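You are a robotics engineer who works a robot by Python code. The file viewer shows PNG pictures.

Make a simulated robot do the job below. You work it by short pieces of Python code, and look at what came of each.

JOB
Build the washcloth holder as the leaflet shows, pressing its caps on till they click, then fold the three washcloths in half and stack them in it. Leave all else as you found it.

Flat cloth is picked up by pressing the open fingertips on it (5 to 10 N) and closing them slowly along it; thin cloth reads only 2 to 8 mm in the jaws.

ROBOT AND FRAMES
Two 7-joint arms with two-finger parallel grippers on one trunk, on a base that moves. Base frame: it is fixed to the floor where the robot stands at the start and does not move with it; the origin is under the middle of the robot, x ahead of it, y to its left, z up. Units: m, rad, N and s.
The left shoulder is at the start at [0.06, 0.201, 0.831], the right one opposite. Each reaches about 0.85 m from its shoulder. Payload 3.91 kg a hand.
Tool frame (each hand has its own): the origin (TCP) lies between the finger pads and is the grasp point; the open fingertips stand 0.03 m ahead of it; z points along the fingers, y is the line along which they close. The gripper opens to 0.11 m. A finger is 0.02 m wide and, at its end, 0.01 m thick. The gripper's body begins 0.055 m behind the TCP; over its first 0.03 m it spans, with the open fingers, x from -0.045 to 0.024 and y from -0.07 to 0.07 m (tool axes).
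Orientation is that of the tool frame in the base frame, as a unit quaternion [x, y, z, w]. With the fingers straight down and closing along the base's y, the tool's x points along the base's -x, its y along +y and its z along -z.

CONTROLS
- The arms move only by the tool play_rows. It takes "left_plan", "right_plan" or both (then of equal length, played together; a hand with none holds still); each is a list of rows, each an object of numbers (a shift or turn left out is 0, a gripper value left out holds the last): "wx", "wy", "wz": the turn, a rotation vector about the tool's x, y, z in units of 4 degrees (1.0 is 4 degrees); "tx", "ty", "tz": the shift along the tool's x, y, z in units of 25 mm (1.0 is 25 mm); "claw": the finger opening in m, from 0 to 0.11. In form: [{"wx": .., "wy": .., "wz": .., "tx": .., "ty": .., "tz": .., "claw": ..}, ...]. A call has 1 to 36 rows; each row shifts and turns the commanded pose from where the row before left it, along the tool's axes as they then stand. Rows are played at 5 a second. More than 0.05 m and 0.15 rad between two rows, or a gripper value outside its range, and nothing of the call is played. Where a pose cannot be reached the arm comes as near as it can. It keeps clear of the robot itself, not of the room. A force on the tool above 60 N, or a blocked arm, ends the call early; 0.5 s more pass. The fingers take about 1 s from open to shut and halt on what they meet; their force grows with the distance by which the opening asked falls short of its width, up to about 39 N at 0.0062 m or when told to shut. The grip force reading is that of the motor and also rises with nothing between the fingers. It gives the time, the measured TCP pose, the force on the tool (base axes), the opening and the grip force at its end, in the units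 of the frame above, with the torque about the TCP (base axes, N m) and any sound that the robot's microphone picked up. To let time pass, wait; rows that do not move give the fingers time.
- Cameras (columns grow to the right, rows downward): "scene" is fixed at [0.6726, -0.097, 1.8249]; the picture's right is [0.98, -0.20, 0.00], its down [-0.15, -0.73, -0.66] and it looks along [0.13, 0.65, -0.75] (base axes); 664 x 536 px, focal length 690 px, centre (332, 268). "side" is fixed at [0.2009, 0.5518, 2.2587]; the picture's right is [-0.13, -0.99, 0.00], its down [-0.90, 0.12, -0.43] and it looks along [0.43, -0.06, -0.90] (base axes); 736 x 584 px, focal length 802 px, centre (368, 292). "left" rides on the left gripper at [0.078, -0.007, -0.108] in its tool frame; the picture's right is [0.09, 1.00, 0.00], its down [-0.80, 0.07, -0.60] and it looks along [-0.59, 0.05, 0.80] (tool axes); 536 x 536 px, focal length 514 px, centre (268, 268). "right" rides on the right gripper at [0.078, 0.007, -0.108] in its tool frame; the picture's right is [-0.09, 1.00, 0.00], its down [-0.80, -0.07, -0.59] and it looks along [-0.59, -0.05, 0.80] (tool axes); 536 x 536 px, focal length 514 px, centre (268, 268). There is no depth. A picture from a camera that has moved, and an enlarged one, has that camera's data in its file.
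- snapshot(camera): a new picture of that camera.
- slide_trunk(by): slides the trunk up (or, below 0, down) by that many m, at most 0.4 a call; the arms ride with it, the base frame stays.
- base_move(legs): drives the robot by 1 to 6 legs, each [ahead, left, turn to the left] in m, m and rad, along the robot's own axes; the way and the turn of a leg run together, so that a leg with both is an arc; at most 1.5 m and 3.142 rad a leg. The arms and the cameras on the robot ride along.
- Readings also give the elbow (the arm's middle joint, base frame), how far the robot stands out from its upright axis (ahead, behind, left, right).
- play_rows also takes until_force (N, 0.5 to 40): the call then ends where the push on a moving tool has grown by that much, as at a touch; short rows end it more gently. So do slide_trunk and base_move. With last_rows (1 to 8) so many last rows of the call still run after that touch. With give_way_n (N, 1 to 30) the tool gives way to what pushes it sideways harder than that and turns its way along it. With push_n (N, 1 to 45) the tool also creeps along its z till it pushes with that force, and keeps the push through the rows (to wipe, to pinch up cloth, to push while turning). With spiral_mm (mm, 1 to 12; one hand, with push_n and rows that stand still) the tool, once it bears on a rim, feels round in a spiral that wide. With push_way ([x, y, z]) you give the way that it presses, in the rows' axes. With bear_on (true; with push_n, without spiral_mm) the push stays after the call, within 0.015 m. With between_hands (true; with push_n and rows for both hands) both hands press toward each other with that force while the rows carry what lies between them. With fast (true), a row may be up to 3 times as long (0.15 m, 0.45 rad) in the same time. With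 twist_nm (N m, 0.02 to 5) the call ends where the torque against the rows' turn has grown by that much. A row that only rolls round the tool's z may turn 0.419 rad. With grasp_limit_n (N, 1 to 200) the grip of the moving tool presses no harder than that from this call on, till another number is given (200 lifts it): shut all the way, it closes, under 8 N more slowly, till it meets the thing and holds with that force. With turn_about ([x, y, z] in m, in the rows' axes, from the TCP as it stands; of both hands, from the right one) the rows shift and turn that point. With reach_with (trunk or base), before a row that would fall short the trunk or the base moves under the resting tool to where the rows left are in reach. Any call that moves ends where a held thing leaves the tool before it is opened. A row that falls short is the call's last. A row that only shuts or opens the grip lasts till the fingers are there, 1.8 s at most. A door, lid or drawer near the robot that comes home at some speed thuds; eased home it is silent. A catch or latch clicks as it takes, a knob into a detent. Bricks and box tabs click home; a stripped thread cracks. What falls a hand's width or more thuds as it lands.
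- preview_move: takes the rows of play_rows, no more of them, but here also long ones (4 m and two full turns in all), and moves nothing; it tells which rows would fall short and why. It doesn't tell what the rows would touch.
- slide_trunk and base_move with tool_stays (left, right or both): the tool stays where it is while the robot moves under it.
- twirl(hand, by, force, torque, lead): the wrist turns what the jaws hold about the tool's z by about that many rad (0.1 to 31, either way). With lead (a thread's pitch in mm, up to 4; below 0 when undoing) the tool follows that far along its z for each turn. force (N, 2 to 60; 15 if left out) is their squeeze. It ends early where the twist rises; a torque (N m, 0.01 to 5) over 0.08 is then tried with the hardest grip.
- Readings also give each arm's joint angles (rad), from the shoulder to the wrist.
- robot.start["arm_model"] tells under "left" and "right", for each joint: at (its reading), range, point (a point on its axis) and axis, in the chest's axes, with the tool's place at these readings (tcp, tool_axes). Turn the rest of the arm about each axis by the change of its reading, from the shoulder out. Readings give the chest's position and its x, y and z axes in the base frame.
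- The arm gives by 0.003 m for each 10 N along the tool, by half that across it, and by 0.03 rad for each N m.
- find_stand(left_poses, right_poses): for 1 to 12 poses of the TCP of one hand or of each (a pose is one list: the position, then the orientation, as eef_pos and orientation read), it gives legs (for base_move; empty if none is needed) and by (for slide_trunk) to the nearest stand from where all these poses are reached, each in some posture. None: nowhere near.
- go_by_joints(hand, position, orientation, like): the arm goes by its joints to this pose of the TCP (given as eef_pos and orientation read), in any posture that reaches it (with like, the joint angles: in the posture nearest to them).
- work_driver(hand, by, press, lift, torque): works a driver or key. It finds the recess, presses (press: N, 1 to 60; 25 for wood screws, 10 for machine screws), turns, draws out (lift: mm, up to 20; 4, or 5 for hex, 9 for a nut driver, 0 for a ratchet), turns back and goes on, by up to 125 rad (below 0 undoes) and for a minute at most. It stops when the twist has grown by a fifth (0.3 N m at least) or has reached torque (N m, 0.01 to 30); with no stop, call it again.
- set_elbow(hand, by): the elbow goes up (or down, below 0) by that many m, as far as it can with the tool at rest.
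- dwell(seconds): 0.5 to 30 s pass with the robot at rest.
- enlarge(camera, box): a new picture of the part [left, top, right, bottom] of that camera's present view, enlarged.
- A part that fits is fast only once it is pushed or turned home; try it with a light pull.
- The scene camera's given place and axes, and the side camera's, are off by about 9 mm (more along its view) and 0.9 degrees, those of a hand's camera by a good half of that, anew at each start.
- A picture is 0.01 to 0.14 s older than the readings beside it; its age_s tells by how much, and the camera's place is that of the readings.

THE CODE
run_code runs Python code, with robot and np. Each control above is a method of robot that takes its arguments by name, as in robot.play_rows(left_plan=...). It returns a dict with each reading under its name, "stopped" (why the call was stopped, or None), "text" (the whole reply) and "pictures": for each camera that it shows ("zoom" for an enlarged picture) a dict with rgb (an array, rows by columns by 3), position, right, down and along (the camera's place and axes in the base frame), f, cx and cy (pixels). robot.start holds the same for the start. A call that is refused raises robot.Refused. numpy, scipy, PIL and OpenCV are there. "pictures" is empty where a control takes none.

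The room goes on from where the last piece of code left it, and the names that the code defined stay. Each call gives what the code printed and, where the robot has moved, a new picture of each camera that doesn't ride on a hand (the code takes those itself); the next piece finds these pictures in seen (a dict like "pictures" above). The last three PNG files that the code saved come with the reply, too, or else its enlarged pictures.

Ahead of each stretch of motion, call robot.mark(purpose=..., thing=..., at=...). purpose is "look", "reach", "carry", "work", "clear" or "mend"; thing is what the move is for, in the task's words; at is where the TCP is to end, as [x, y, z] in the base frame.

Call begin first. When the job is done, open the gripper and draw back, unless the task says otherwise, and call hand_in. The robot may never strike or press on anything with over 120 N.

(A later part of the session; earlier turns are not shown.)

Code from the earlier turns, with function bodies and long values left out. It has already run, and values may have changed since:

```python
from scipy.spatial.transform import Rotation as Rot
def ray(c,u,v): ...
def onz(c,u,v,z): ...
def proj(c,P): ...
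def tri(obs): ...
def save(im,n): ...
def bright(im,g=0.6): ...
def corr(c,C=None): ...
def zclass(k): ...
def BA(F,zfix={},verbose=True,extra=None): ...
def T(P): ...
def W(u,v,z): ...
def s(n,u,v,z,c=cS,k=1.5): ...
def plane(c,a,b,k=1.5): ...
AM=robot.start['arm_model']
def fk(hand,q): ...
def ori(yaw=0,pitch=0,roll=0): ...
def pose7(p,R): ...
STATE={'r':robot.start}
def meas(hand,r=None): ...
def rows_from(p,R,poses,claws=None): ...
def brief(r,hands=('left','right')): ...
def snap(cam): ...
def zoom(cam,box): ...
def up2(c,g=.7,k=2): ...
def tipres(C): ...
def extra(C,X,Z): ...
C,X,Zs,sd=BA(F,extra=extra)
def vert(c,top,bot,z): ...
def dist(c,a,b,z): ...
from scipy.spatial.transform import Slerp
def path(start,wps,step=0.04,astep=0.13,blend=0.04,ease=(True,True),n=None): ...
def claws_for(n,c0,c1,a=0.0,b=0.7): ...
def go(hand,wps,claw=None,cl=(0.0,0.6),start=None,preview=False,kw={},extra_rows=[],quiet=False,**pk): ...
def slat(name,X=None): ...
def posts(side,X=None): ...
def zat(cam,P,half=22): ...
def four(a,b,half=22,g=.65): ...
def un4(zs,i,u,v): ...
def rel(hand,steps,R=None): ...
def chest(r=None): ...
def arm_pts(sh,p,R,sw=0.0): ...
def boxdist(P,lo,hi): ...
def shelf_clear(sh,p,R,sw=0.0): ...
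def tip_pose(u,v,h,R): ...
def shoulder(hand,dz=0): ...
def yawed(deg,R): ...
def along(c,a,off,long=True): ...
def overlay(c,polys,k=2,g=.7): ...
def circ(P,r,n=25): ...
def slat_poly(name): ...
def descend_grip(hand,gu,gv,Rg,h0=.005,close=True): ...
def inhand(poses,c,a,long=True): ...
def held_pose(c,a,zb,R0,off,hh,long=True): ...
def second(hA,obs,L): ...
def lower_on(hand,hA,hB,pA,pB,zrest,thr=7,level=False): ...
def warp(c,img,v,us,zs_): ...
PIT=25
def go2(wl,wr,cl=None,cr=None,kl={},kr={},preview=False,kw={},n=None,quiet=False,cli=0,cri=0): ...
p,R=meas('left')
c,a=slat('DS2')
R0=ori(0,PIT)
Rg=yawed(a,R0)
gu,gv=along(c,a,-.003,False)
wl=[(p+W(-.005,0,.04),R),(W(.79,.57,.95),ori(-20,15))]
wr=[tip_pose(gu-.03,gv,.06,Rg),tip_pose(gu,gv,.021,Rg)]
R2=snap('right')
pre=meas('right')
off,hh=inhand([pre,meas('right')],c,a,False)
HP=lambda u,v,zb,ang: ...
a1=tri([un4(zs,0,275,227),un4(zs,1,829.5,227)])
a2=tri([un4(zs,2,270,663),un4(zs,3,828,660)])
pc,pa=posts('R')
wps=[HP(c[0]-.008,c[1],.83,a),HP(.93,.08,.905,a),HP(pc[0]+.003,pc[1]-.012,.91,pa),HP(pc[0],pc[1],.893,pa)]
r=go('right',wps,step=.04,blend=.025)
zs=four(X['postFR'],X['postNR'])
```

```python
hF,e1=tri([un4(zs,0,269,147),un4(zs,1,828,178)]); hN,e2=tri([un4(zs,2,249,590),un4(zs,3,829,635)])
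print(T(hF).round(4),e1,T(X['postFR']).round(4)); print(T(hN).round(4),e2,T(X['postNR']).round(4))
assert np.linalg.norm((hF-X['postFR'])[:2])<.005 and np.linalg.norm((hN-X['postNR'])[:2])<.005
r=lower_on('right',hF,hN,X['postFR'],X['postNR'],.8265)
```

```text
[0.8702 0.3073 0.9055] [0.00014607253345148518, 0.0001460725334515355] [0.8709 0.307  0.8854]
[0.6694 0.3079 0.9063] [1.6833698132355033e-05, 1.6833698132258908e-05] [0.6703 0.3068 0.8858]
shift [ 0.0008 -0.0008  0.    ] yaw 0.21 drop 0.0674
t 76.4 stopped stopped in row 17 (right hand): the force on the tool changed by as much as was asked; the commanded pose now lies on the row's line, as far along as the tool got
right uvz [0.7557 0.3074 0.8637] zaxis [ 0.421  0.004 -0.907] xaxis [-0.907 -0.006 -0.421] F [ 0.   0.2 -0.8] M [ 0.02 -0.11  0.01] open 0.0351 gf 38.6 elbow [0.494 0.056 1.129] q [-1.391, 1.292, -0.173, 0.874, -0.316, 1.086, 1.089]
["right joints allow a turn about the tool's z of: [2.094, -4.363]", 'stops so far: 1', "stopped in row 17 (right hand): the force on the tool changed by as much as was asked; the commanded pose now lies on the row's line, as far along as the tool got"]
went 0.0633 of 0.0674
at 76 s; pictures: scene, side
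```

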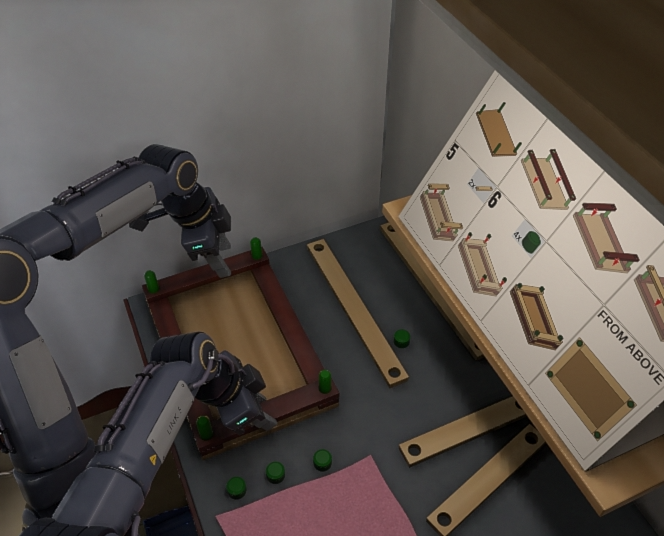

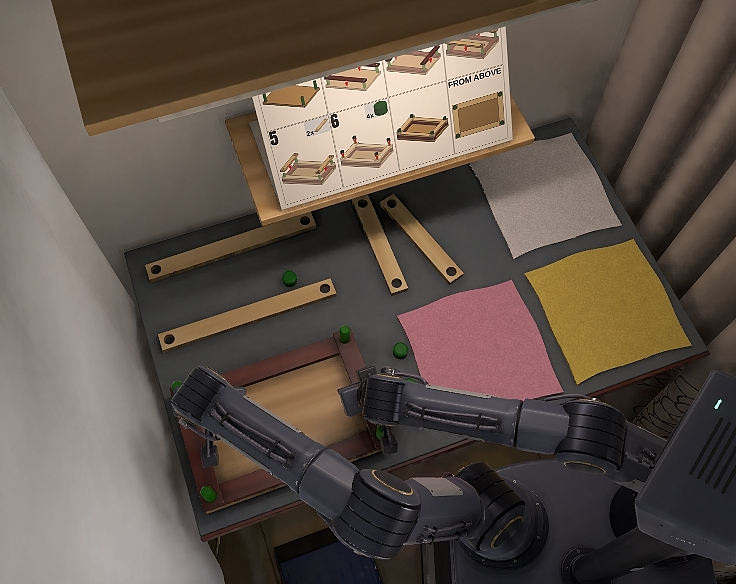

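```python
p,R=meas('right')
Rw=yawed(16.26,ori(0,30)); wait=tip_pose(.90,-.02,.09,Rw)
robot.mark(purpose='clear',thing='second dark short slat',at=list(map(float,wait[0])))
r=robot.play_rows(right_plan=[dict(claw=0.054)]); STATE['r']=r
c,a=slat('LL1'); R0=ori(-90,0,-6); Rg=yawed(a,R0); gu,gv=along(c,a,.003)
wr=[(p+W(0,0,.045),R),(p+W(.02,-.08,.065),R),wait]
wl=[(W(.86,.53,.955),Slerp([0,1],Rot.from_matrix([meas('left')[1],Rg]))(.55).as_matrix()),tip_pose(gu-.01,gv+.005,.06,Rg),tip_pose(gu,gv,.021,Rg)]
print([shelf_clear(shoulder('left'),p_,R_) for p_,R_ in path(meas('left'),wl)])
go2(wl,wr,preview=True)
robot.mark(purpose='reach',thing='first light long slat',at=list(map(float,tip_pose(gu,gv,.003,Rg)[0])))
r=go2(wl,wr,cl=0.054)
L8=snap('left'); save(overlay(L8,slat_poly('LL1')+slat_poly('LL2')),'a.png')
zs=four(X['postFR']-[0,0,.03],X['postNR']-[0,0,.03],half=30)
```

```text
[(0.496, 0.273), (0.502, 0.261), (0.511, 0.245), (0.521, 0.228), (0.531, 0.21), (0.541, 0.189), (0.552, 0.161), (0.565, 0.128), (0.581, 0.097), (0.598, 0.066), (0.607, 0.049), (0.606, 0.049), (0.605, 0.05)]
13 every row is in reach
t 80.3 stopped None
left uvz [0.9988 0.471  0.8512] zaxis [-0.004 -0.103 -0.995] xaxis [-0.006  0.995 -0.103] F [-0.9 -0.4 -0.4] M [ 0.   -0.03  0.  ] open 0.0542 gf 0.0 elbow [0.69  0.446 1.046] q [-2.035, -0.902, -2.066, 0.763, -0.998, 1.621, -1.705]
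right uvz [ 0.8859 -0.0245  0.921 ] zaxis [ 0.478  0.135 -0.868] xaxis [-0.835 -0.235 -0.497] F [-0.9 -0.1 -0.1] M [0.01 0.01 0.01] open 0.054 gf 0.0 elbow [ 0.525 -0.179  1.22 ] q [-0.731, 0.73, -0.082, 1.468, -0.377, 0.667, 0.264]
["left joints allow a turn about the tool's z of: [1.222, -4.712]", "right joints allow a turn about the tool's z of: [3.665, -3.665]", 'stops so far: 1']
at 80 s; pictures: scene, side, a.png, b.png
```

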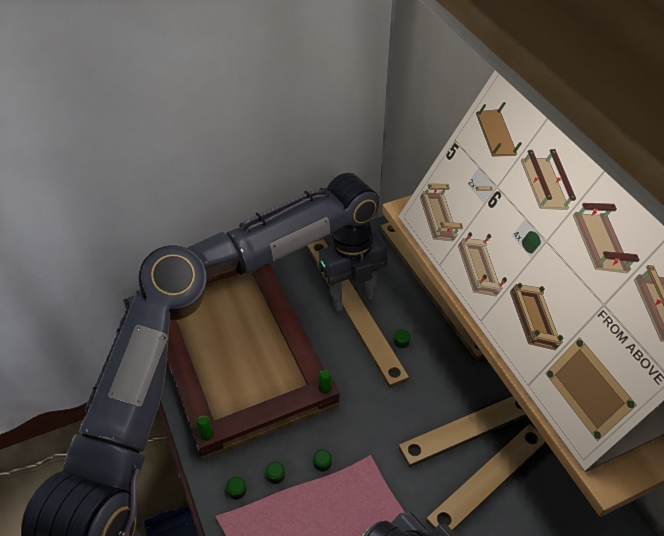

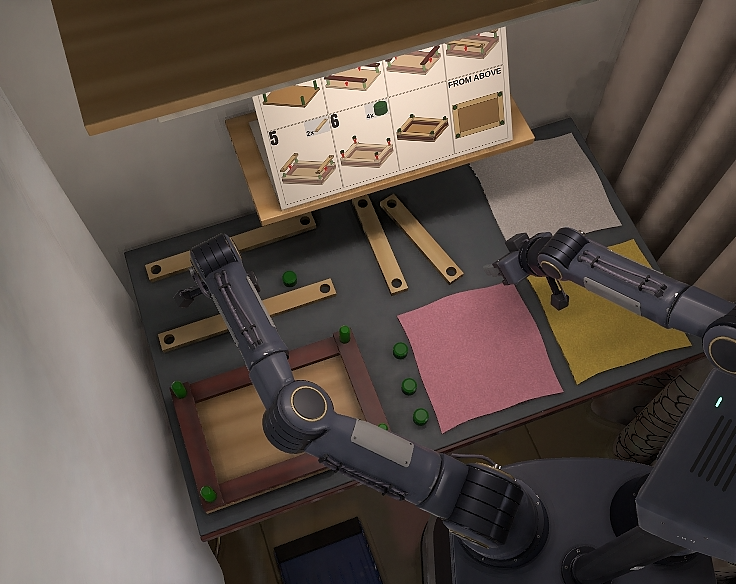

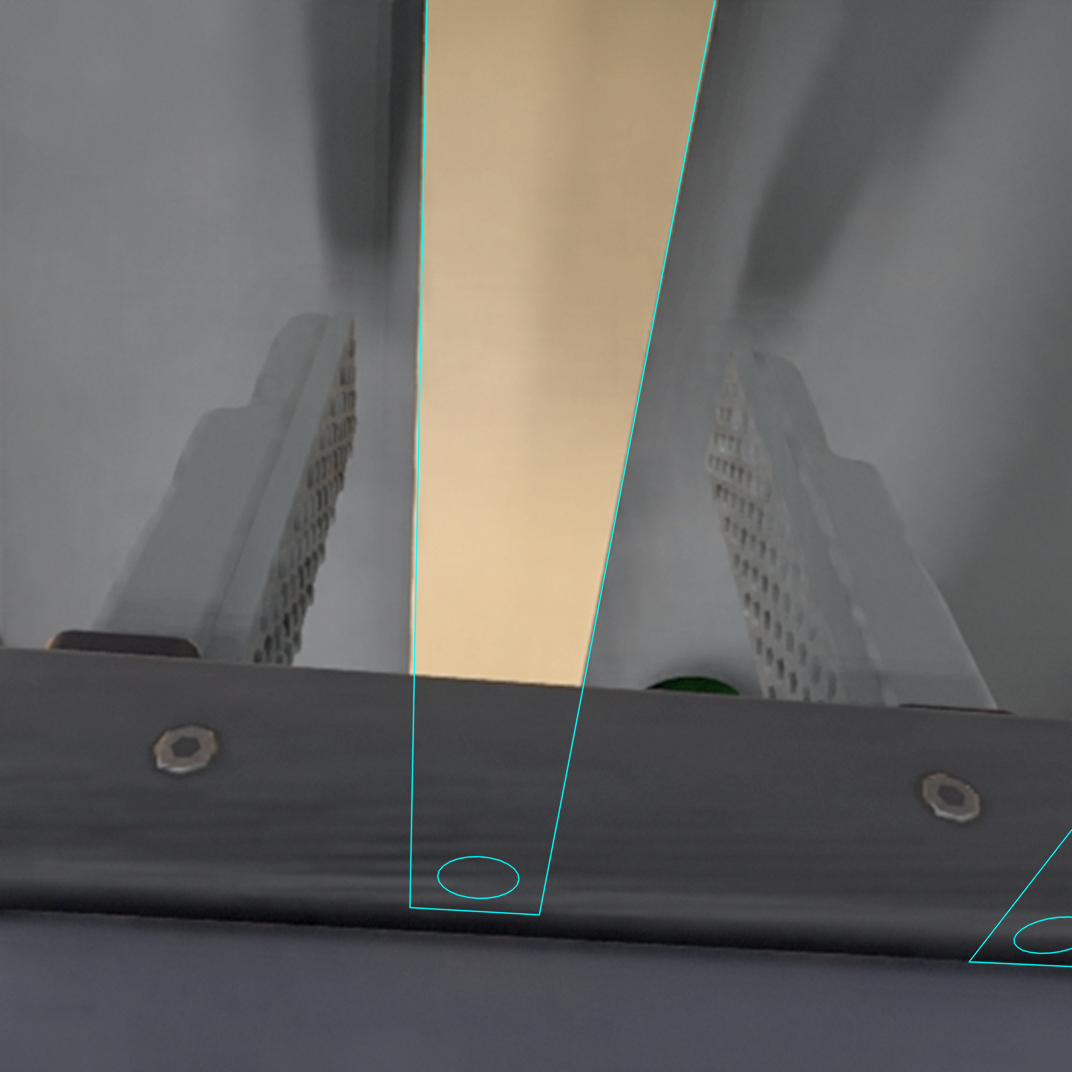

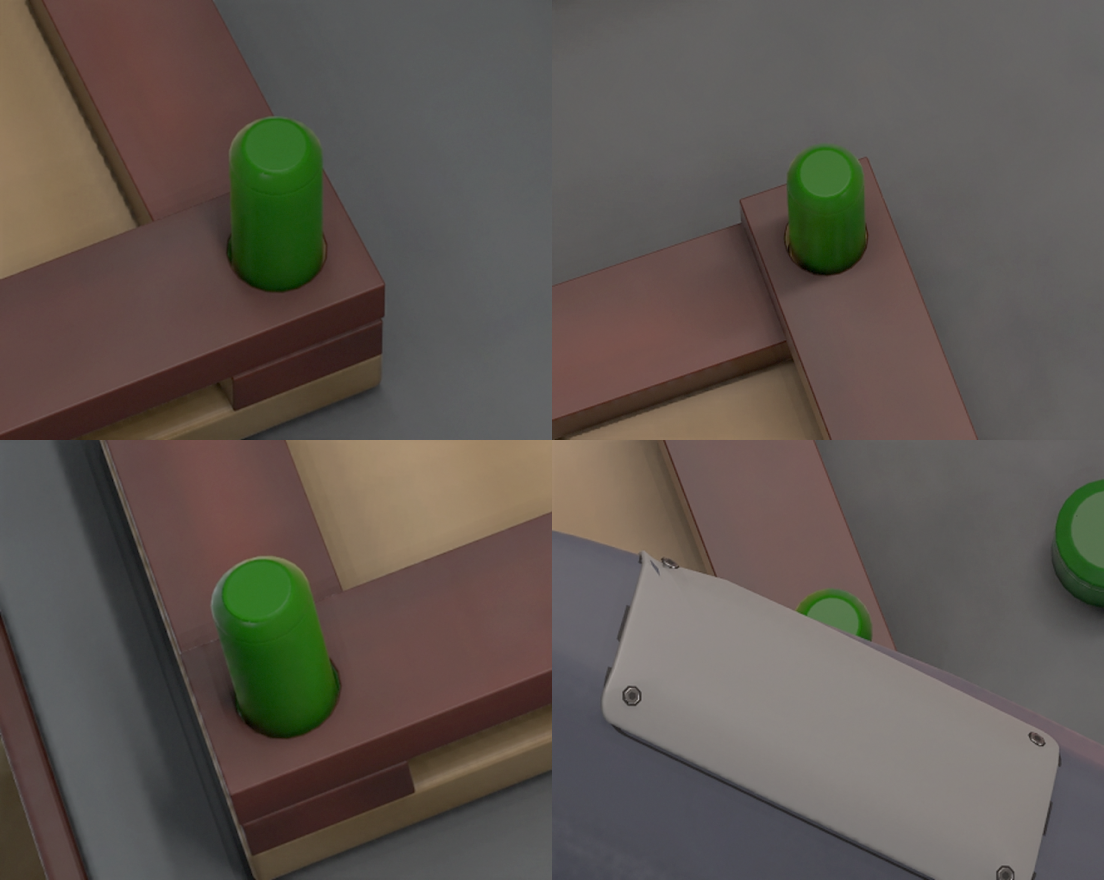

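```python
r=go('left',[tip_pose(gu,gv,.002,Rg)],step=0.015,extra_rows=[dict(claw=0.0)])
assert r['left_opening']>.03
off,hh=inhand([meas('left')],c,a); print(off,hh)
pc,pa=posts('N'); print(pc,pa)
HP=lambda u,v,zb,ang: held_pose((u,v),ang,zb,R0,off,hh)
robot.mark(purpose='carry',thing='first light long slat',at=list(map(float,HP(pc[0],pc[1],.8385,pa)[0])))
wps=[HP(c[0]-.006,c[1],.825,a),HP(.945,pc[1],.908,pa),HP(pc[0]+.004,pc[1],.908,pa),HP(pc[0],pc[1],.892,pa)]
print([shelf_clear(shoulder('left'),p_,R_) for p_,R_ in path(meas('left'),wps,step=.035,blend=.025)])
rr=go('left',wps,step=.035,blend=.025,preview=True)
if 'every row' in rr['text']:
    r=go('left',wps,step=.035,blend=.025)
    zs=four(X['postNL'],X['postNR'])
```

```text
t 82.8 stopped None
left uvz [0.9973 0.4693 0.8309] zaxis [-0.001 -0.106 -0.994] xaxis [-0.007  0.994 -0.106] F [-0.8 -0.7  1. ] M [ 0.02 -0.03  0.  ] open 0.0355 gf 39.4 elbow [0.687 0.448 1.04 ] q [-2.012, -0.925, -2.063, 0.799, -1.004, 1.58, -1.693]
["left joints allow a turn about the tool's z of: [1.222, -4.712]", 'stops so far: 1']
0.0014665201107620196 0.0018702741471787743
[0.67017901 0.46671016 0.88611767] 0.051333042097013504
[(0.6, 0.054), (0.598, 0.049), (0.593, 0.053), (0.588, 0.061), (0.578, 0.074), (0.554, 0.096), (0.53, 0.121), (0.507, 0.149), (0.484, 0.178), (0.463, 0.208), (0.444, 0.238), (0.425, 0.269), (0.412, 0.294), (0.402, 0.305), (0.397, 0.307)]
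15 every row is in reach
t 86.2 stopped None
left uvz [0.6698 0.4714 0.9226] zaxis [ 0.007 -0.104 -0.995] xaxis [ 0.001  0.995 -0.104] F [ 0.6 -0.3 -1.6] M [-0.04 -0.03 -0.02] open 0.0355 gf 39.5 elbow [0.375 0.397 1.191] q [-0.302, -0.518, -1.037, 1.834, -0.613, 1.4, -1.915]
["left joints allow a turn about the tool's z of: [1.571, -5.411]", 'stops so far: 1']
at 86 s; pictures: scene, side, b.png
```

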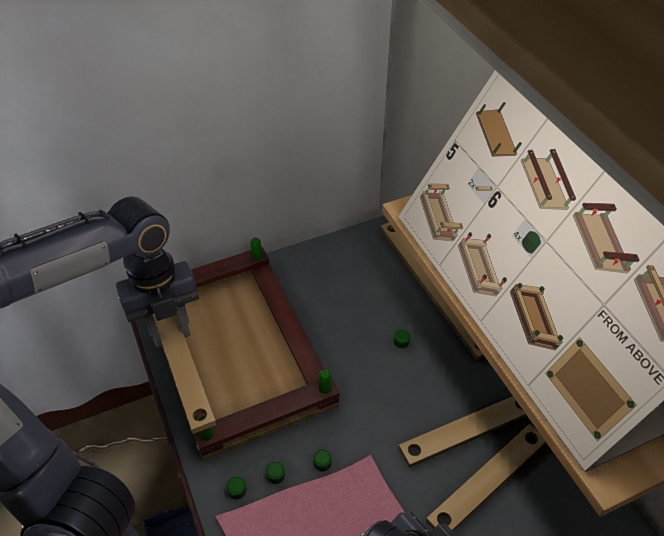

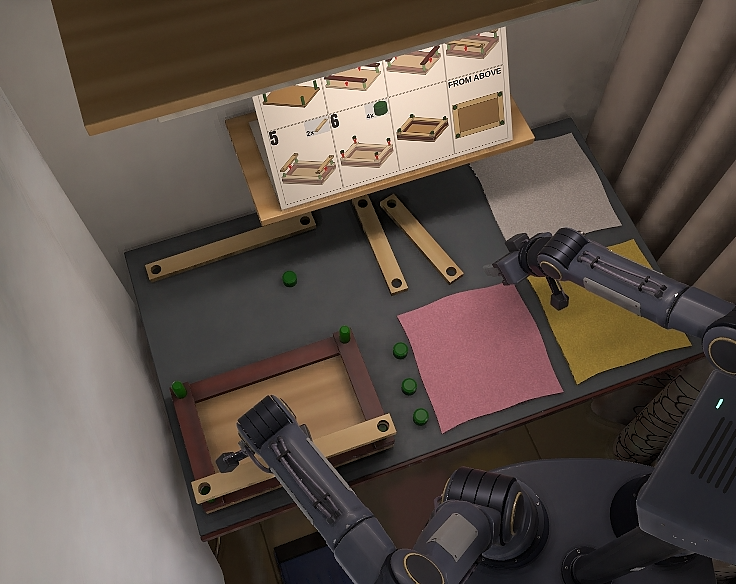

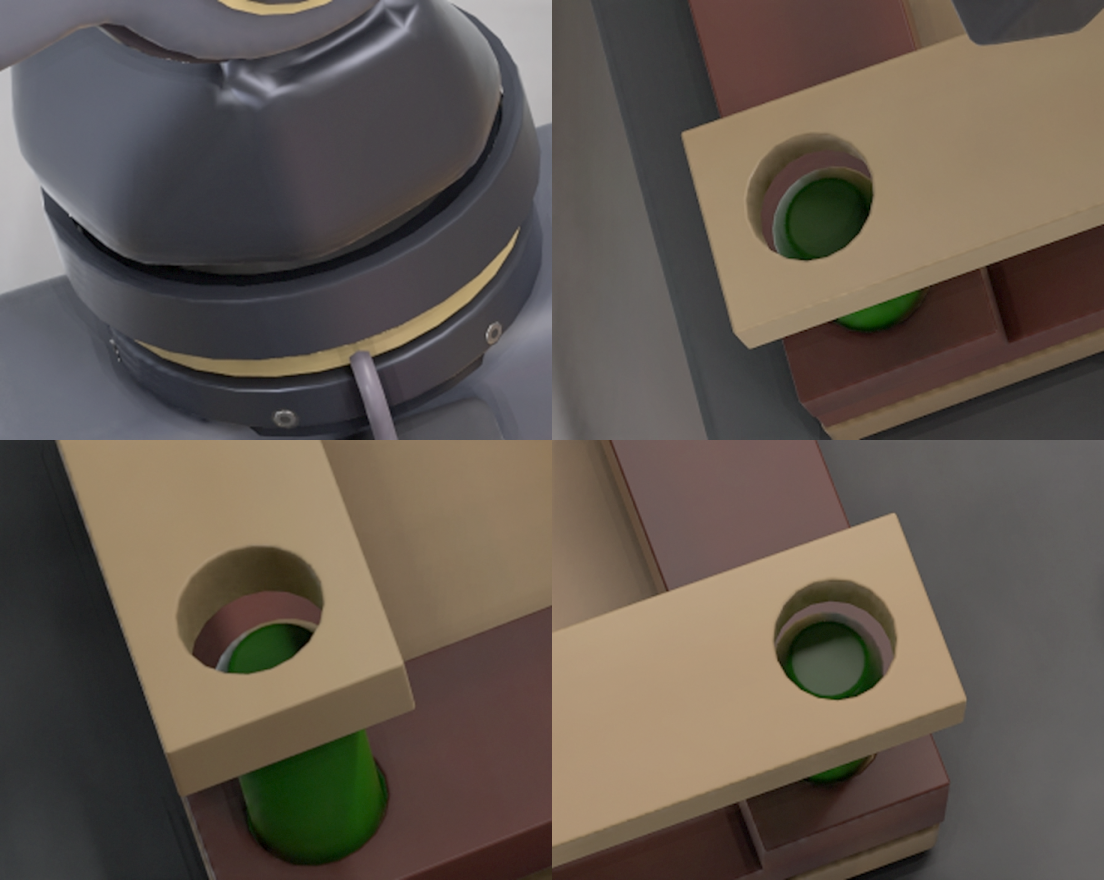

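```python
hR,e1=tri([un4(zs,2,251,610),un4(zs,3,835,639)]); hL=onz(*un4(zs,1,810,196),hR[2])
print(T(hL).round(4),T(X['postNL']).round(4)); print(T(hR).round(4),e1,T(X['postNR']).round(4))
assert np.linalg.norm((hL-X['postNL'])[:2])<.005 and np.linalg.norm((hR-X['postNR'])[:2])<.005
r=lower_on('left',hL,hR,X['postNL'],X['postNR'],.8385)
c,a=slat('LL2')
def lean(yw,rho=45,pit=0): return yawed(a-yw,ori(-90,pit,rho))
for yw in (10,14,18,22):
    print(yw,[shelf_clear(shoulder('left'),*tip_pose(u,c[1],h,lean(yw))) for u,h in ((1.159,.001),(1.159,.02),(1.12,.02),(1.07,.026))])
print([shelf_clear(shoulder('left'),*tip_pose(u,c[1],.001,lean(0))) for u in (1.10,1.11,1.115,1.12)])
```

```text
[0.6702 0.6271 0.903 ] [0.67   0.6266 0.8864]
[0.669  0.3066 0.903 ] [0.0002521651971558399, 0.0002521651971562476] [0.6703 0.3068 0.8858]
shift [ 0.0005 -0.0001  0.    ] yaw 0.27 drop 0.0525
t 89.1 stopped stopped in row 12 (left hand): the force on the tool changed by as much as was asked; the commanded pose now lies on the row's line, as far along as the tool got
left uvz [0.67   0.4718 0.8771] zaxis [ 0.008 -0.106 -0.994] xaxis [-0.002  0.994 -0.106] F [ 0.7  0.4 -0.2] M [-0.    0.04 -0.04] open 0.0355 gf 38.9 elbow [0.386 0.406 1.184] q [-0.387, -0.517, -1.194, 1.913, -0.658, 1.257, -1.899]
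["left joints allow a turn about the tool's z of: [1.571, -5.411]", 'stops so far: 1', "stopped in row 12 (left hand): the force on the tool changed by as much as was asked; the commanded pose now lies on the row's line, as far along as the tool got"]
went 0.0455 of 0.0525
10 [(0.66, 0.091), (0.661, 0.072), (0.623, 0.047), (0.574, 0.039)]
14 [(0.649, 0.087), (0.65, 0.072), (0.612, 0.044), (0.563, 0.041)]
18 [(0.638, 0.071), (0.64, 0.057), (0.601, 0.043), (0.553, 0.045)]
22 [(0.628, 0.064), (0.629, 0.05), (0.591, 0.042), (0.543, 0.048)]
[(0.63, 0.065), (0.64, 0.072), (0.645, 0.078), (0.65, 0.09)]
at 89 s; pictures: scene, side
```

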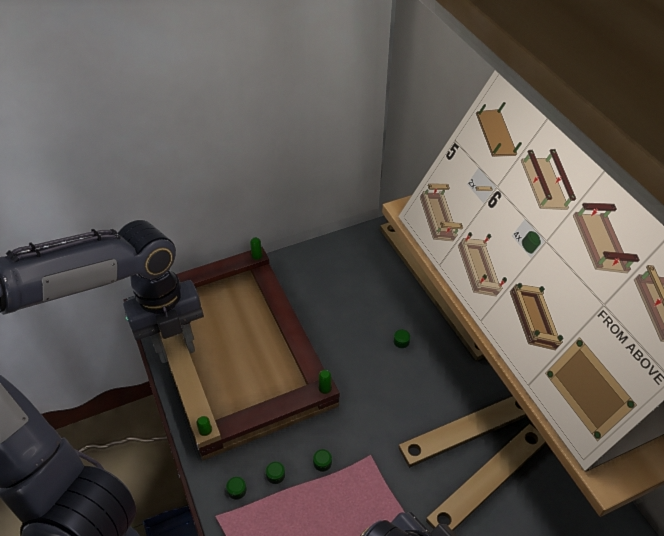

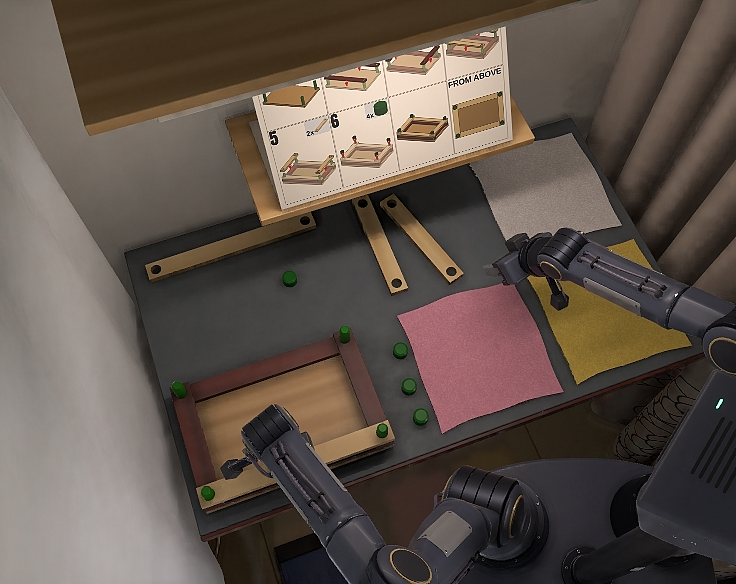

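```python
zs=four(X['postNL']-[0,0,.03],X['postNR']-[0,0,.03],half=30)
def ik_track(hand,q,poses,sub=4):
    cp,cA=chest(); q=np.array(q,float); out=[]; rng=np.array(AM[hand]['range'])
    p0,R0_,_=fk(hand,q)
    for p,R in poses:
        pt=cA@(p-cp); Rt=cA@R
        for it in range(40):
            pc_,Rc_,_=fk(hand,q); e=np.r_[pt-pc_,Rot.from_matrix(Rt@Rc_.T).as_rotvec()]
            if np.linalg.norm(e)<1e-4: break
            e=e*min(1,.03/np.linalg.norm(e*[3,3,3,1,1,1]))
            J=np.zeros((6,7))
            for i in range(7):
                d=q.copy(); d[i]+=1e-5; p2,R2_,_=fk(hand,d); J[:,i]=np.r_[p2-pc_,Rot.from_matrix(R2_@Rc_.T).as_rotvec()]/1e-5
            q=np.clip(q+J.T@np.linalg.solve(J@J.T+1e-5*np.eye(6),e),rng[:,0],rng[:,1])
        out.append((q.copy(),T(cp+cA.T@fk(hand,q)[2][3])))
    return out
# test on the last carry
q0=[-2.012,-0.925,-2.063,0.799,-1.004,1.58,-1.693]
o=ik_track('left',q0,path(tip_pose(gu,gv,.002,Rg),wps,step=.035,blend=.025)); print(o[-1][0].round(2),o[-1][1].round(3))
p,R=meas('left'); gv2=c[1]+.007
for nm,w in (('direct',[(p+[0,0,.04],R),tip_pose(.86,gv2,.10,lean(0,25)),tip_pose(1.0,gv2,.03,lean(4)),tip_pose(1.13,gv2,.022,lean(10))]),
             ('early',[(p+[0,0,.03],R),tip_pose(.75,gv2-.03,.085,lean(0,40)),tip_pose(.9,gv2-.02,.07,lean(0,45)),tip_pose(1.0,gv2,.03,lean(4)),tip_pose(1.13,gv2,.022,lean(10))])):
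    o=ik_track('left',r['left_joint angles'],path((p,R),w))
    for q_,e_ in o[::2]+o[-1:]: print(q_.round(2),e_.round(3))
    go('left',w,preview=True)
```

```text
[-0.34 -0.54 -1.04  1.83 -0.64  1.42 -1.88] [0.376 0.405 1.183]
[-0.36 -0.52 -1.15  1.89 -0.64  1.3  -1.9 ] [0.384 0.405 1.186]
[-0.38 -0.4  -1.08  1.83 -0.64  1.3  -1.82] [0.415 0.39  1.206]
[-0.53 -0.04 -1.26  1.76 -0.55  1.12 -1.77] [0.508 0.326 1.246]
[-0.38  0.35 -1.22  1.62 -0.36  0.99 -1.8 ] [0.606 0.235 1.244]
[-0.24  0.63 -1.13  1.49 -0.32  0.9  -1.73] [0.68  0.189 1.204]
[-0.13  0.88 -1.09  1.29 -0.31  0.88 -1.65] [0.739 0.161 1.144]
[ 0.04  1.03 -1.01  0.93 -0.27  1.01 -1.71] [0.778 0.177 1.09 ]
[ 0.2   1.15 -0.94  0.55 -0.22  1.16 -1.78] [0.801 0.206 1.039]
[ 0.24  1.19 -0.93  0.45 -0.21  1.21 -1.8 ] [0.806 0.214 1.025]
16 every row is in reach
[-0.36 -0.52 -1.15  1.89 -0.64  1.3  -1.9 ] [0.384 0.404 1.186]
[-0.27 -0.44 -0.96  1.95 -0.73  1.26 -1.75] [0.394 0.384 1.204]
[-0.21 -0.32 -0.77  2.06 -0.91  1.19 -1.46] [0.426 0.363 1.225]
[-0.22 -0.15 -0.65  2.12 -1.1   1.21 -1.15] [0.474 0.34  1.241]
[-0.21  0.11 -0.65  2.01 -1.12  1.17 -1.05] [0.549 0.297 1.249]
[-0.12  0.37 -0.64  1.75 -1.01  1.1  -1.13] [0.626 0.255 1.232]
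[ 0.01  0.59 -0.59  1.48 -0.92  1.05 -1.24] [0.69  0.238 1.194]
[ 0.15  0.79 -0.52  1.16 -0.83  1.06 -1.39] [0.742 0.238 1.143]
[ 0.26  0.99 -0.45  0.74 -0.76  1.17 -1.58] [0.781 0.243 1.081]
[ 0.33  1.12 -0.41  0.45 -0.73  1.26 -1.69] [0.8   0.247 1.035]
[ 0.33  1.12 -0.41  0.45 -0.73  1.26 -1.69] [0.8   0.247 1.035]
19 every row is in reach
at 89 s; pictures: scene, side, b.png
```

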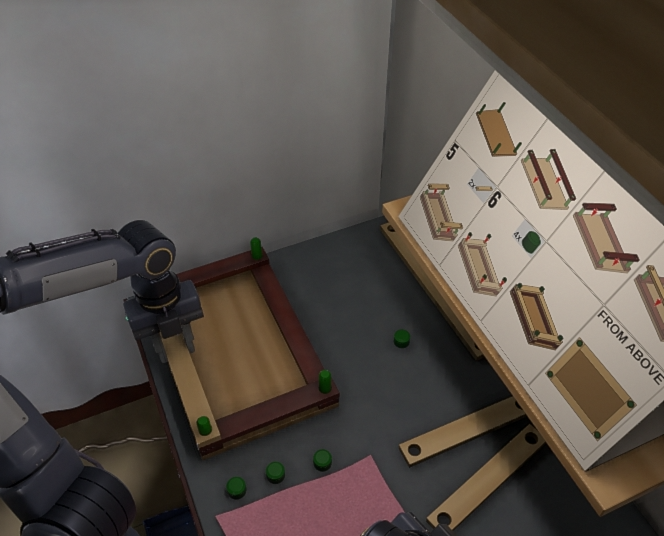

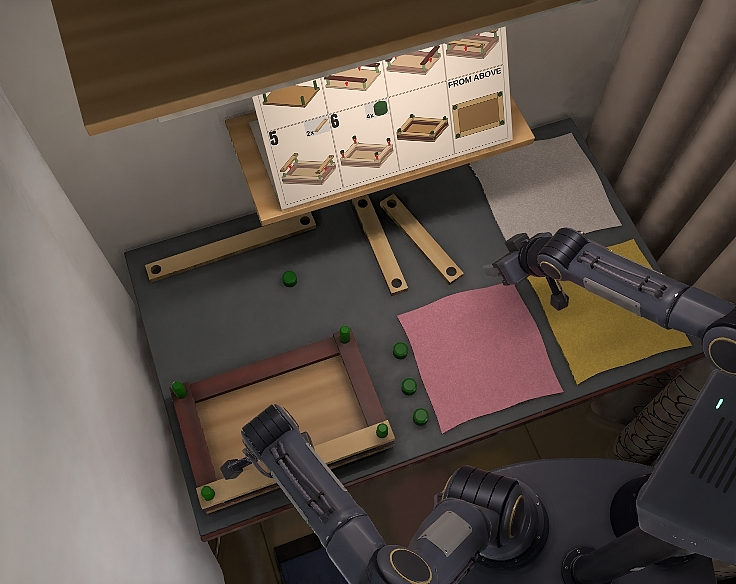

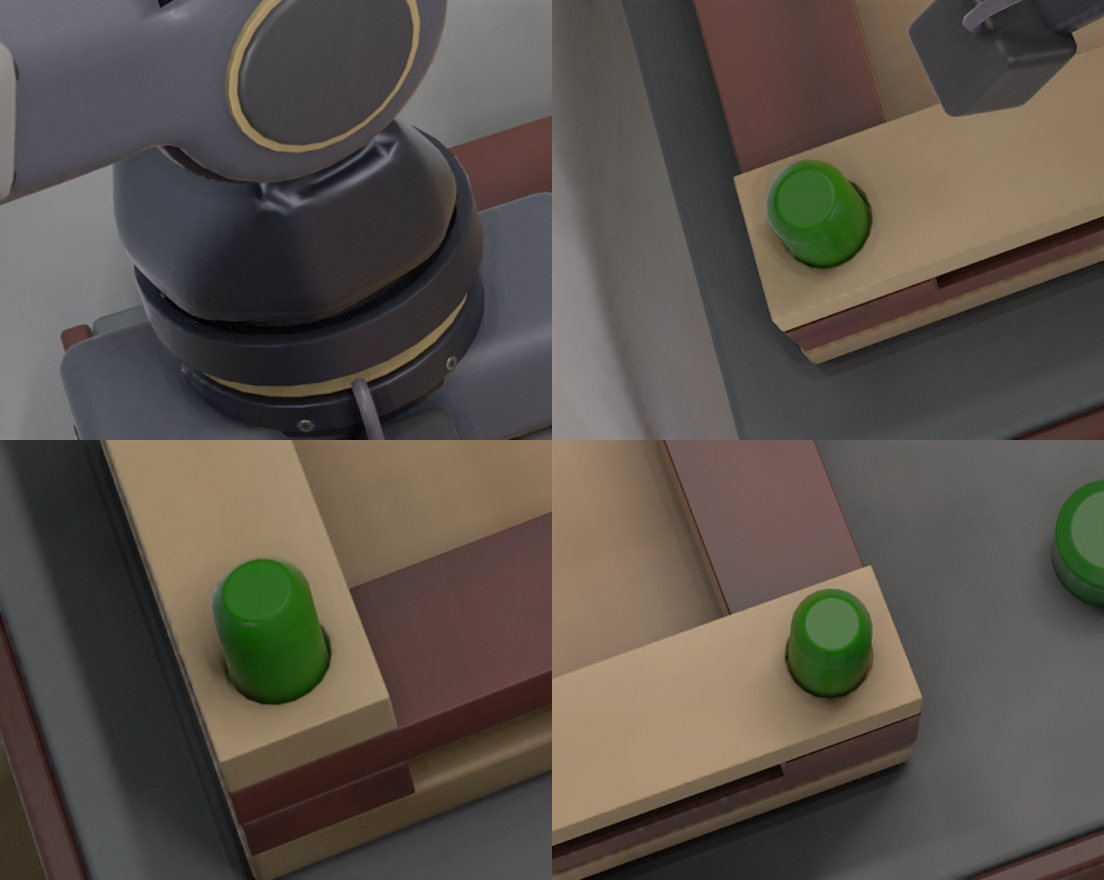

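```python
robot.mark(purpose='clear',thing='first light long slat',at=list(map(float,p+[0,0,.03])))
r=robot.play_rows(left_plan=[dict(claw=0.056)]); STATE['r']=r
robot.mark(purpose='reach',thing='second light long slat',at=list(map(float,tip_pose(1.131,gv2,.003,lean(10))[0])))
w=[(p+[0,0,.03],R),tip_pose(.75,gv2-.03,.085,lean(0,40)),tip_pose(.9,gv2-.02,.07,lean(0,45)),tip_pose(1.0,gv2,.03,lean(4)),tip_pose(1.131,gv2+.003,.024,lean(10))]
print(min(shelf_clear(shoulder('left'),p_,R_)[1] for p_,R_ in path(meas('left'),w)))
r=go('left',w,claw=0.11,cl=(0.35,1),step=.035)
L9=snap('left'); save(overlay(L9,slat_poly('LL2')),'a.png')
z=zoom('side',[205,185,325,300]); save(bright(z['rgb'],.5),'b.png')
```

```text
0.038
t 94.5 stopped None
left uvz [1.1299 0.4396 0.8518] zaxis [ 0.102  0.699 -0.708] xaxis [0.103 0.701 0.706] F [-0.4 -0.4  0.3] M [-0.01  0.02  0.02] open 0.1098 gf 0.1 elbow [0.797 0.25  1.032] q [0.342, 1.126, -0.387, 0.415, -0.742, 1.278, -1.709]
["left joints allow a turn about the tool's z of: [1.222, -4.712]", 'stops so far: 1']
at 94 s; pictures: scene, side, a.png, b.png
```

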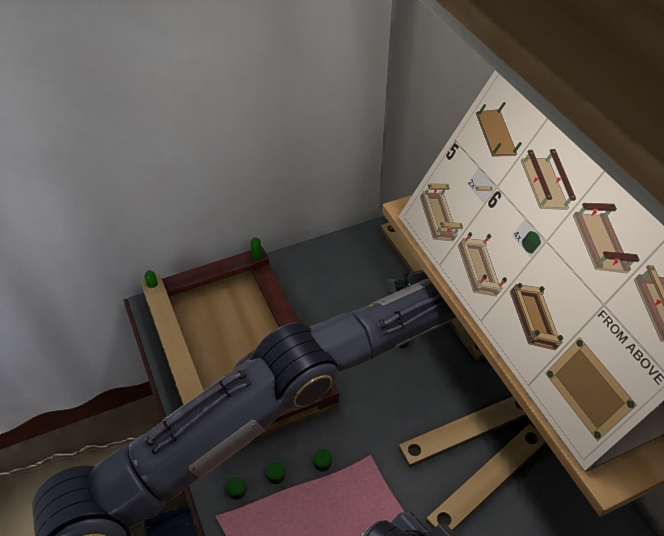

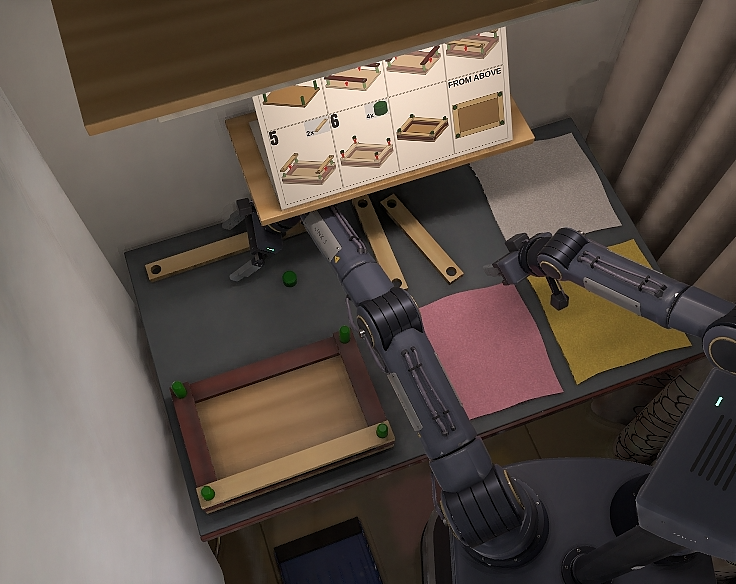

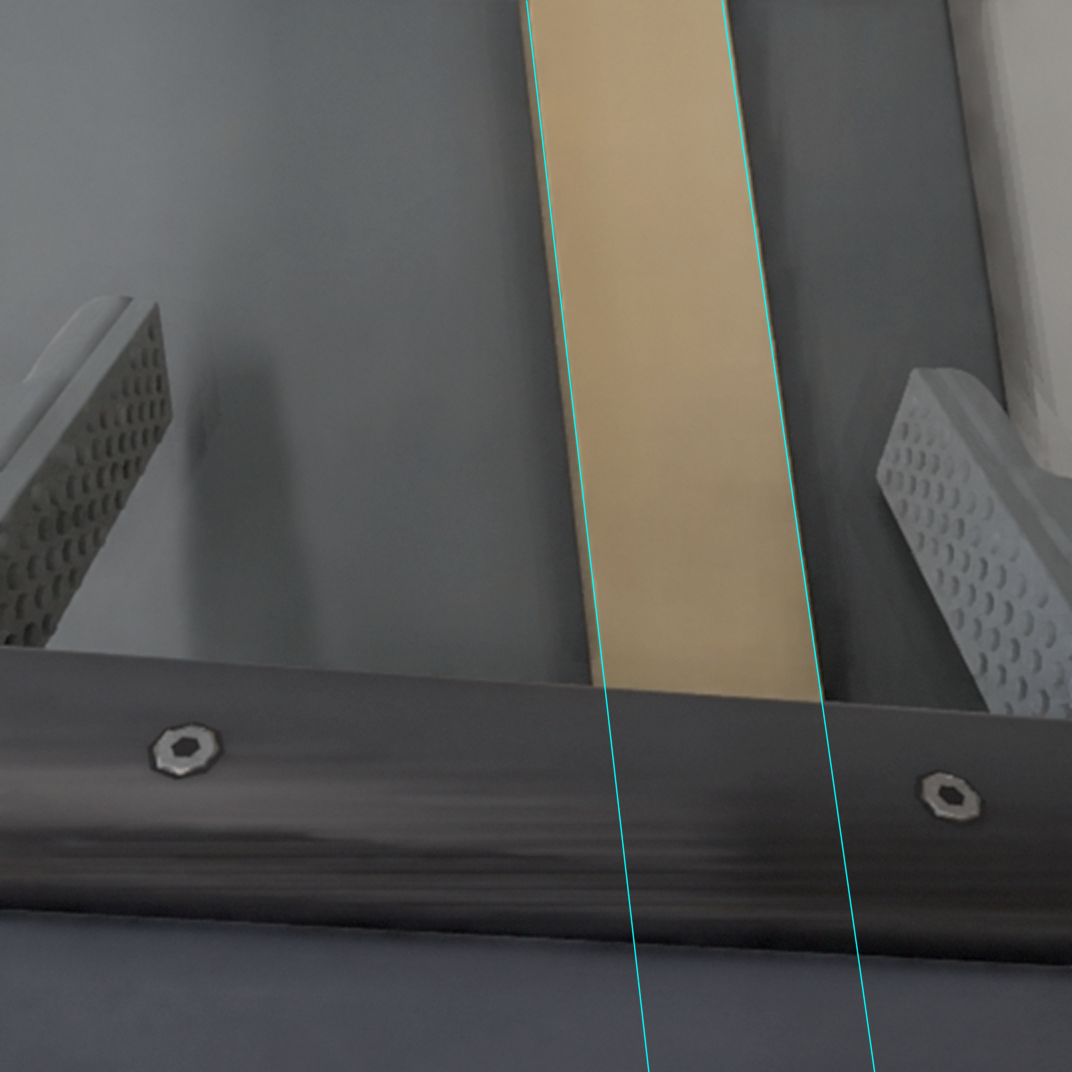

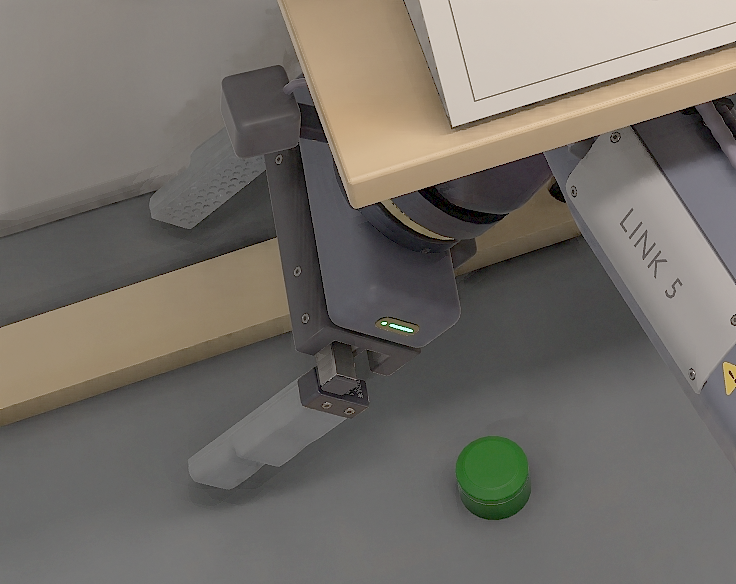

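```python
w=[tip_pose(1.131,gv2+.004,.003,lean(10)),tip_pose(1.118,gv2+.001,.003,lean(3)),tip_pose(1.104,gv2,.003,lean(0))]
print([shelf_clear(shoulder('left'),p_,R_)[0] for p_,R_ in path(meas('left'),w,step=.009,blend=.003,astep=.06)])
r=go('left',w,step=.009,blend=.003,astep=.06,extra_rows=[dict(claw=0.0)])
L10=snap('left'); save(up2(L10),'a.png')
zs=four(W(1.10,.612,.812),W(1.108,.292,.812),half=30)
```

```text
[0.637, 0.636, 0.635, 0.634, 0.637, 0.639, 0.637, 0.635, 0.635]
t 98.1 stopped None
left uvz [1.1035 0.4414 0.8287] zaxis [-0.018  0.709 -0.705] xaxis [-0.015  0.705  0.709] F [-0.2  0.   1.7] M [-0.14  0.03  0.03] open 0.0349 gf 39.1 elbow [0.802 0.242 1.031] q [0.337, 1.14, -0.415, 0.463, -0.733, 1.354, -1.546]
["left joints allow a turn about the tool's z of: [1.396, -4.712]", 'stops so far: 1']
at 98 s; pictures: scene, side, a.png, b.png
```

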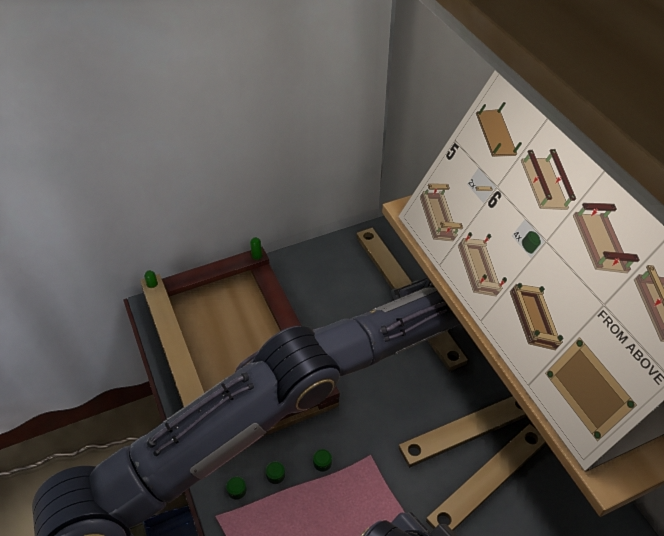

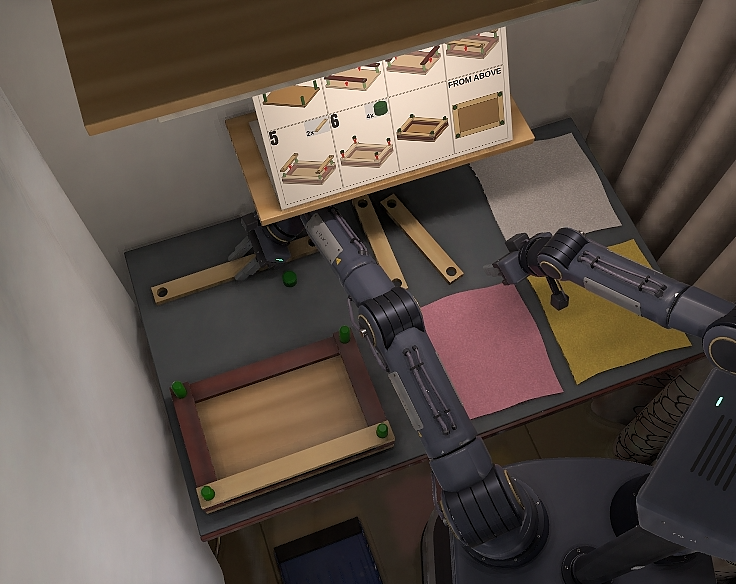

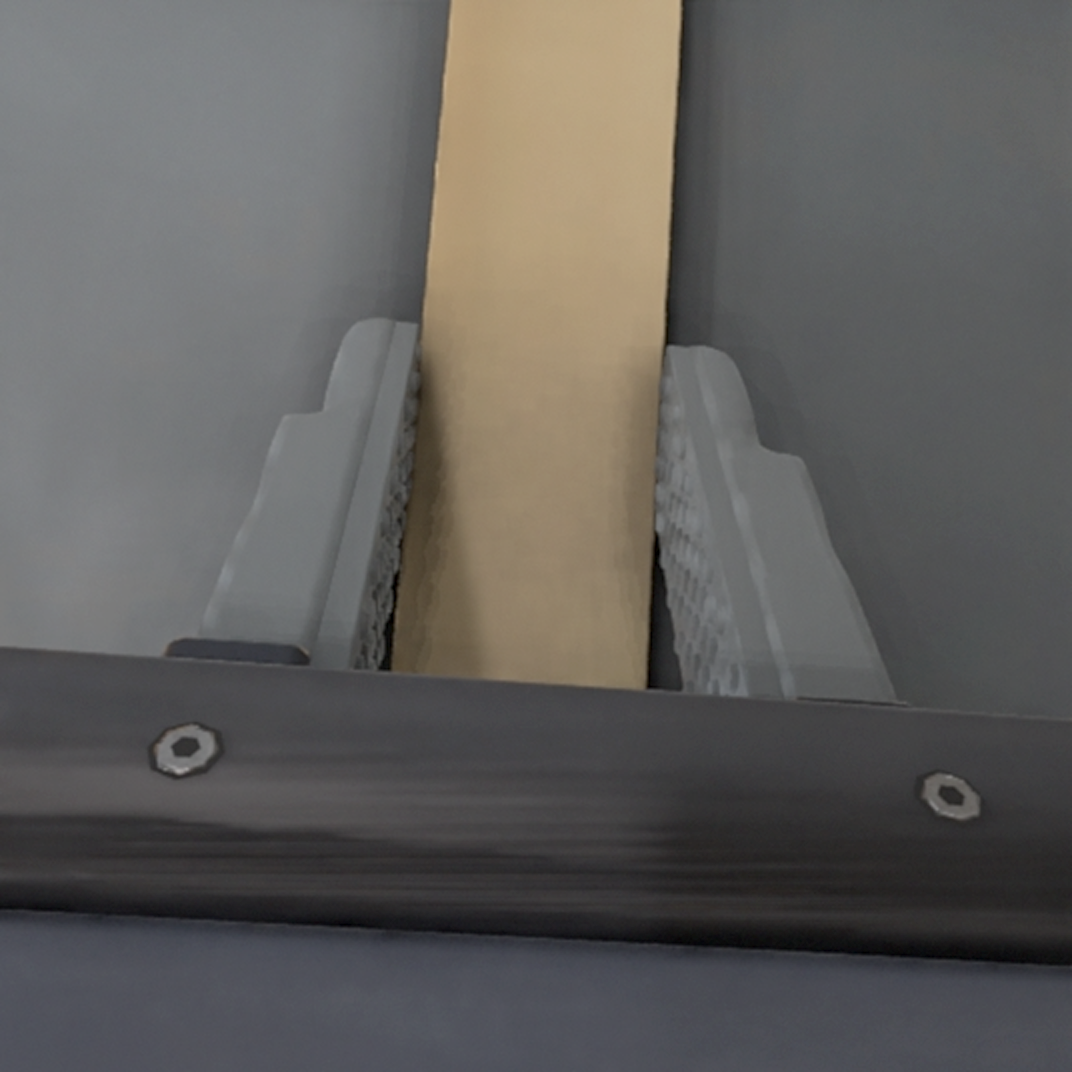

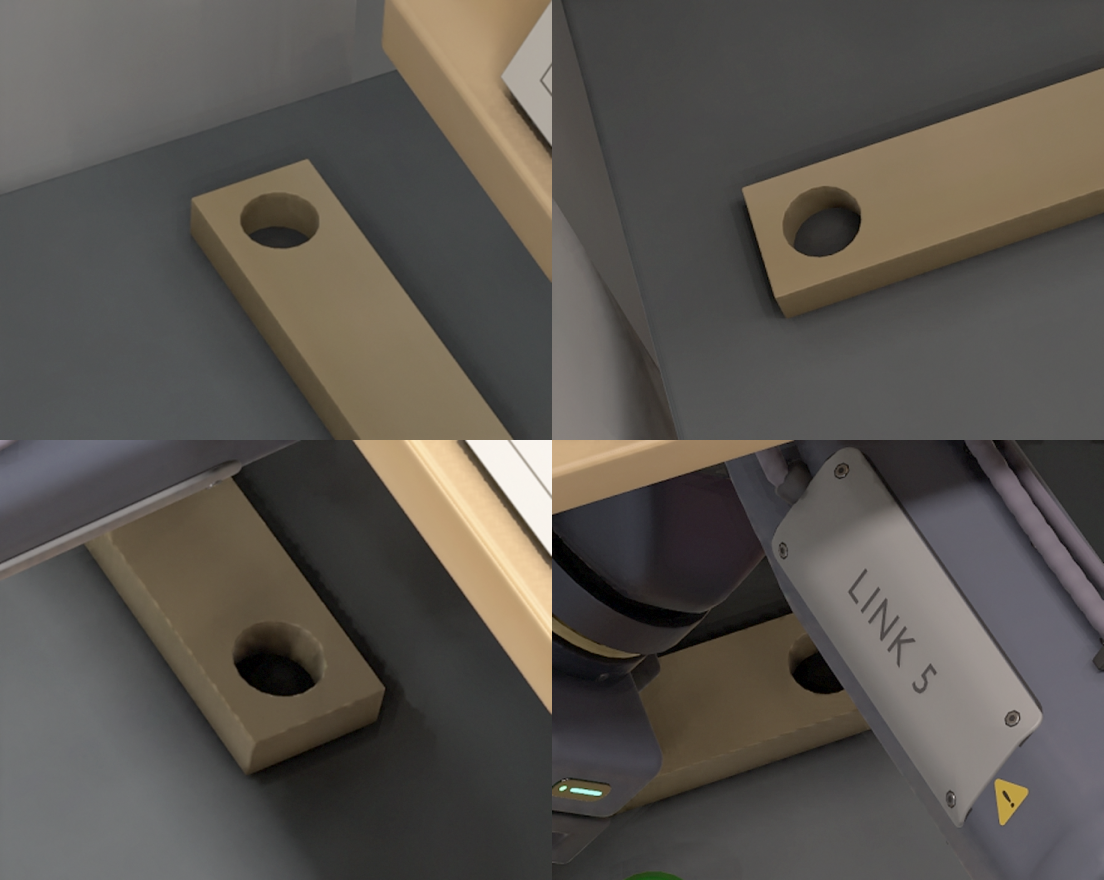

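```python
hL,e=tri([un4(zs,0,280,220),un4(zs,1,822,221.5)]); hR=onz(*un4(zs,2,279.5,658),hL[2])
print(T(hL).round(4),e,T(hR).round(4),np.linalg.norm(hL-hR))
X['LL2_L'],X['LL2_R']=hL,hR; c,a=slat('LL2'); print(c,a)
off,hh=inhand([meas('left')],c,a); print(off,hh)
R0=ori(-90,0,45); pc,pa=posts('F')
HP=lambda u,v,zb,ang: held_pose((u,v),ang,zb,R0,off,hh)
robot.mark(purpose='carry',thing='second light long slat',at=list(map(float,HP(pc[0],pc[1],.842,pa)[0])))
wps=[HP(c[0]-.002,c[1],.830,a),HP(1.0,c[1]+.003,.833,a*.6),HP(.94,.46,.906,pa),HP(pc[0]+.003,pc[1],.906,pa),HP(pc[0],pc[1],.893,pa)]
print(min(shelf_clear(shoulder('left'),p_,R_)[1] for p_,R_ in path(meas('left'),wps,step=.03,blend=.025)))
r=go('left',wps,step=.03,blend=.025)
zs=four(X['postFL'],X['postFR'])
```

```text
[1.1012 0.6133 0.8111] [0.00018225785869516715, 0.0001822578586953392] [1.1092 0.2931 0.8111] 0.3202741278102037
[1.10516674 0.45316888 0.81111013] 1.432611606404052
0.009541614203492017 0.008342041533207945
0.024
t 100.1 stopped stopped in row 8 (left hand): the held thing left the tool; the commanded pose is now the measured one
left uvz [0.9874 0.4458 0.88  ] zaxis [-0.005  0.708 -0.706] xaxis [-0.006  0.706  0.708] F [-0.7  0.2  0.7] M [-0.02  0.   -0.03] open 0.0 gf 29.9 elbow [0.712 0.244 1.174] q [0.126, 0.667, -0.52, 1.274, -0.876, 1.11, -1.33]
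["left joints allow a turn about the tool's z of: [1.745, -5.411]", 'stops so far: 1', 'stopped in row 8 (left hand): the held thing left the tool; the commanded pose is now the measured one']
at 100 s; pictures: scene, side, b.png
```

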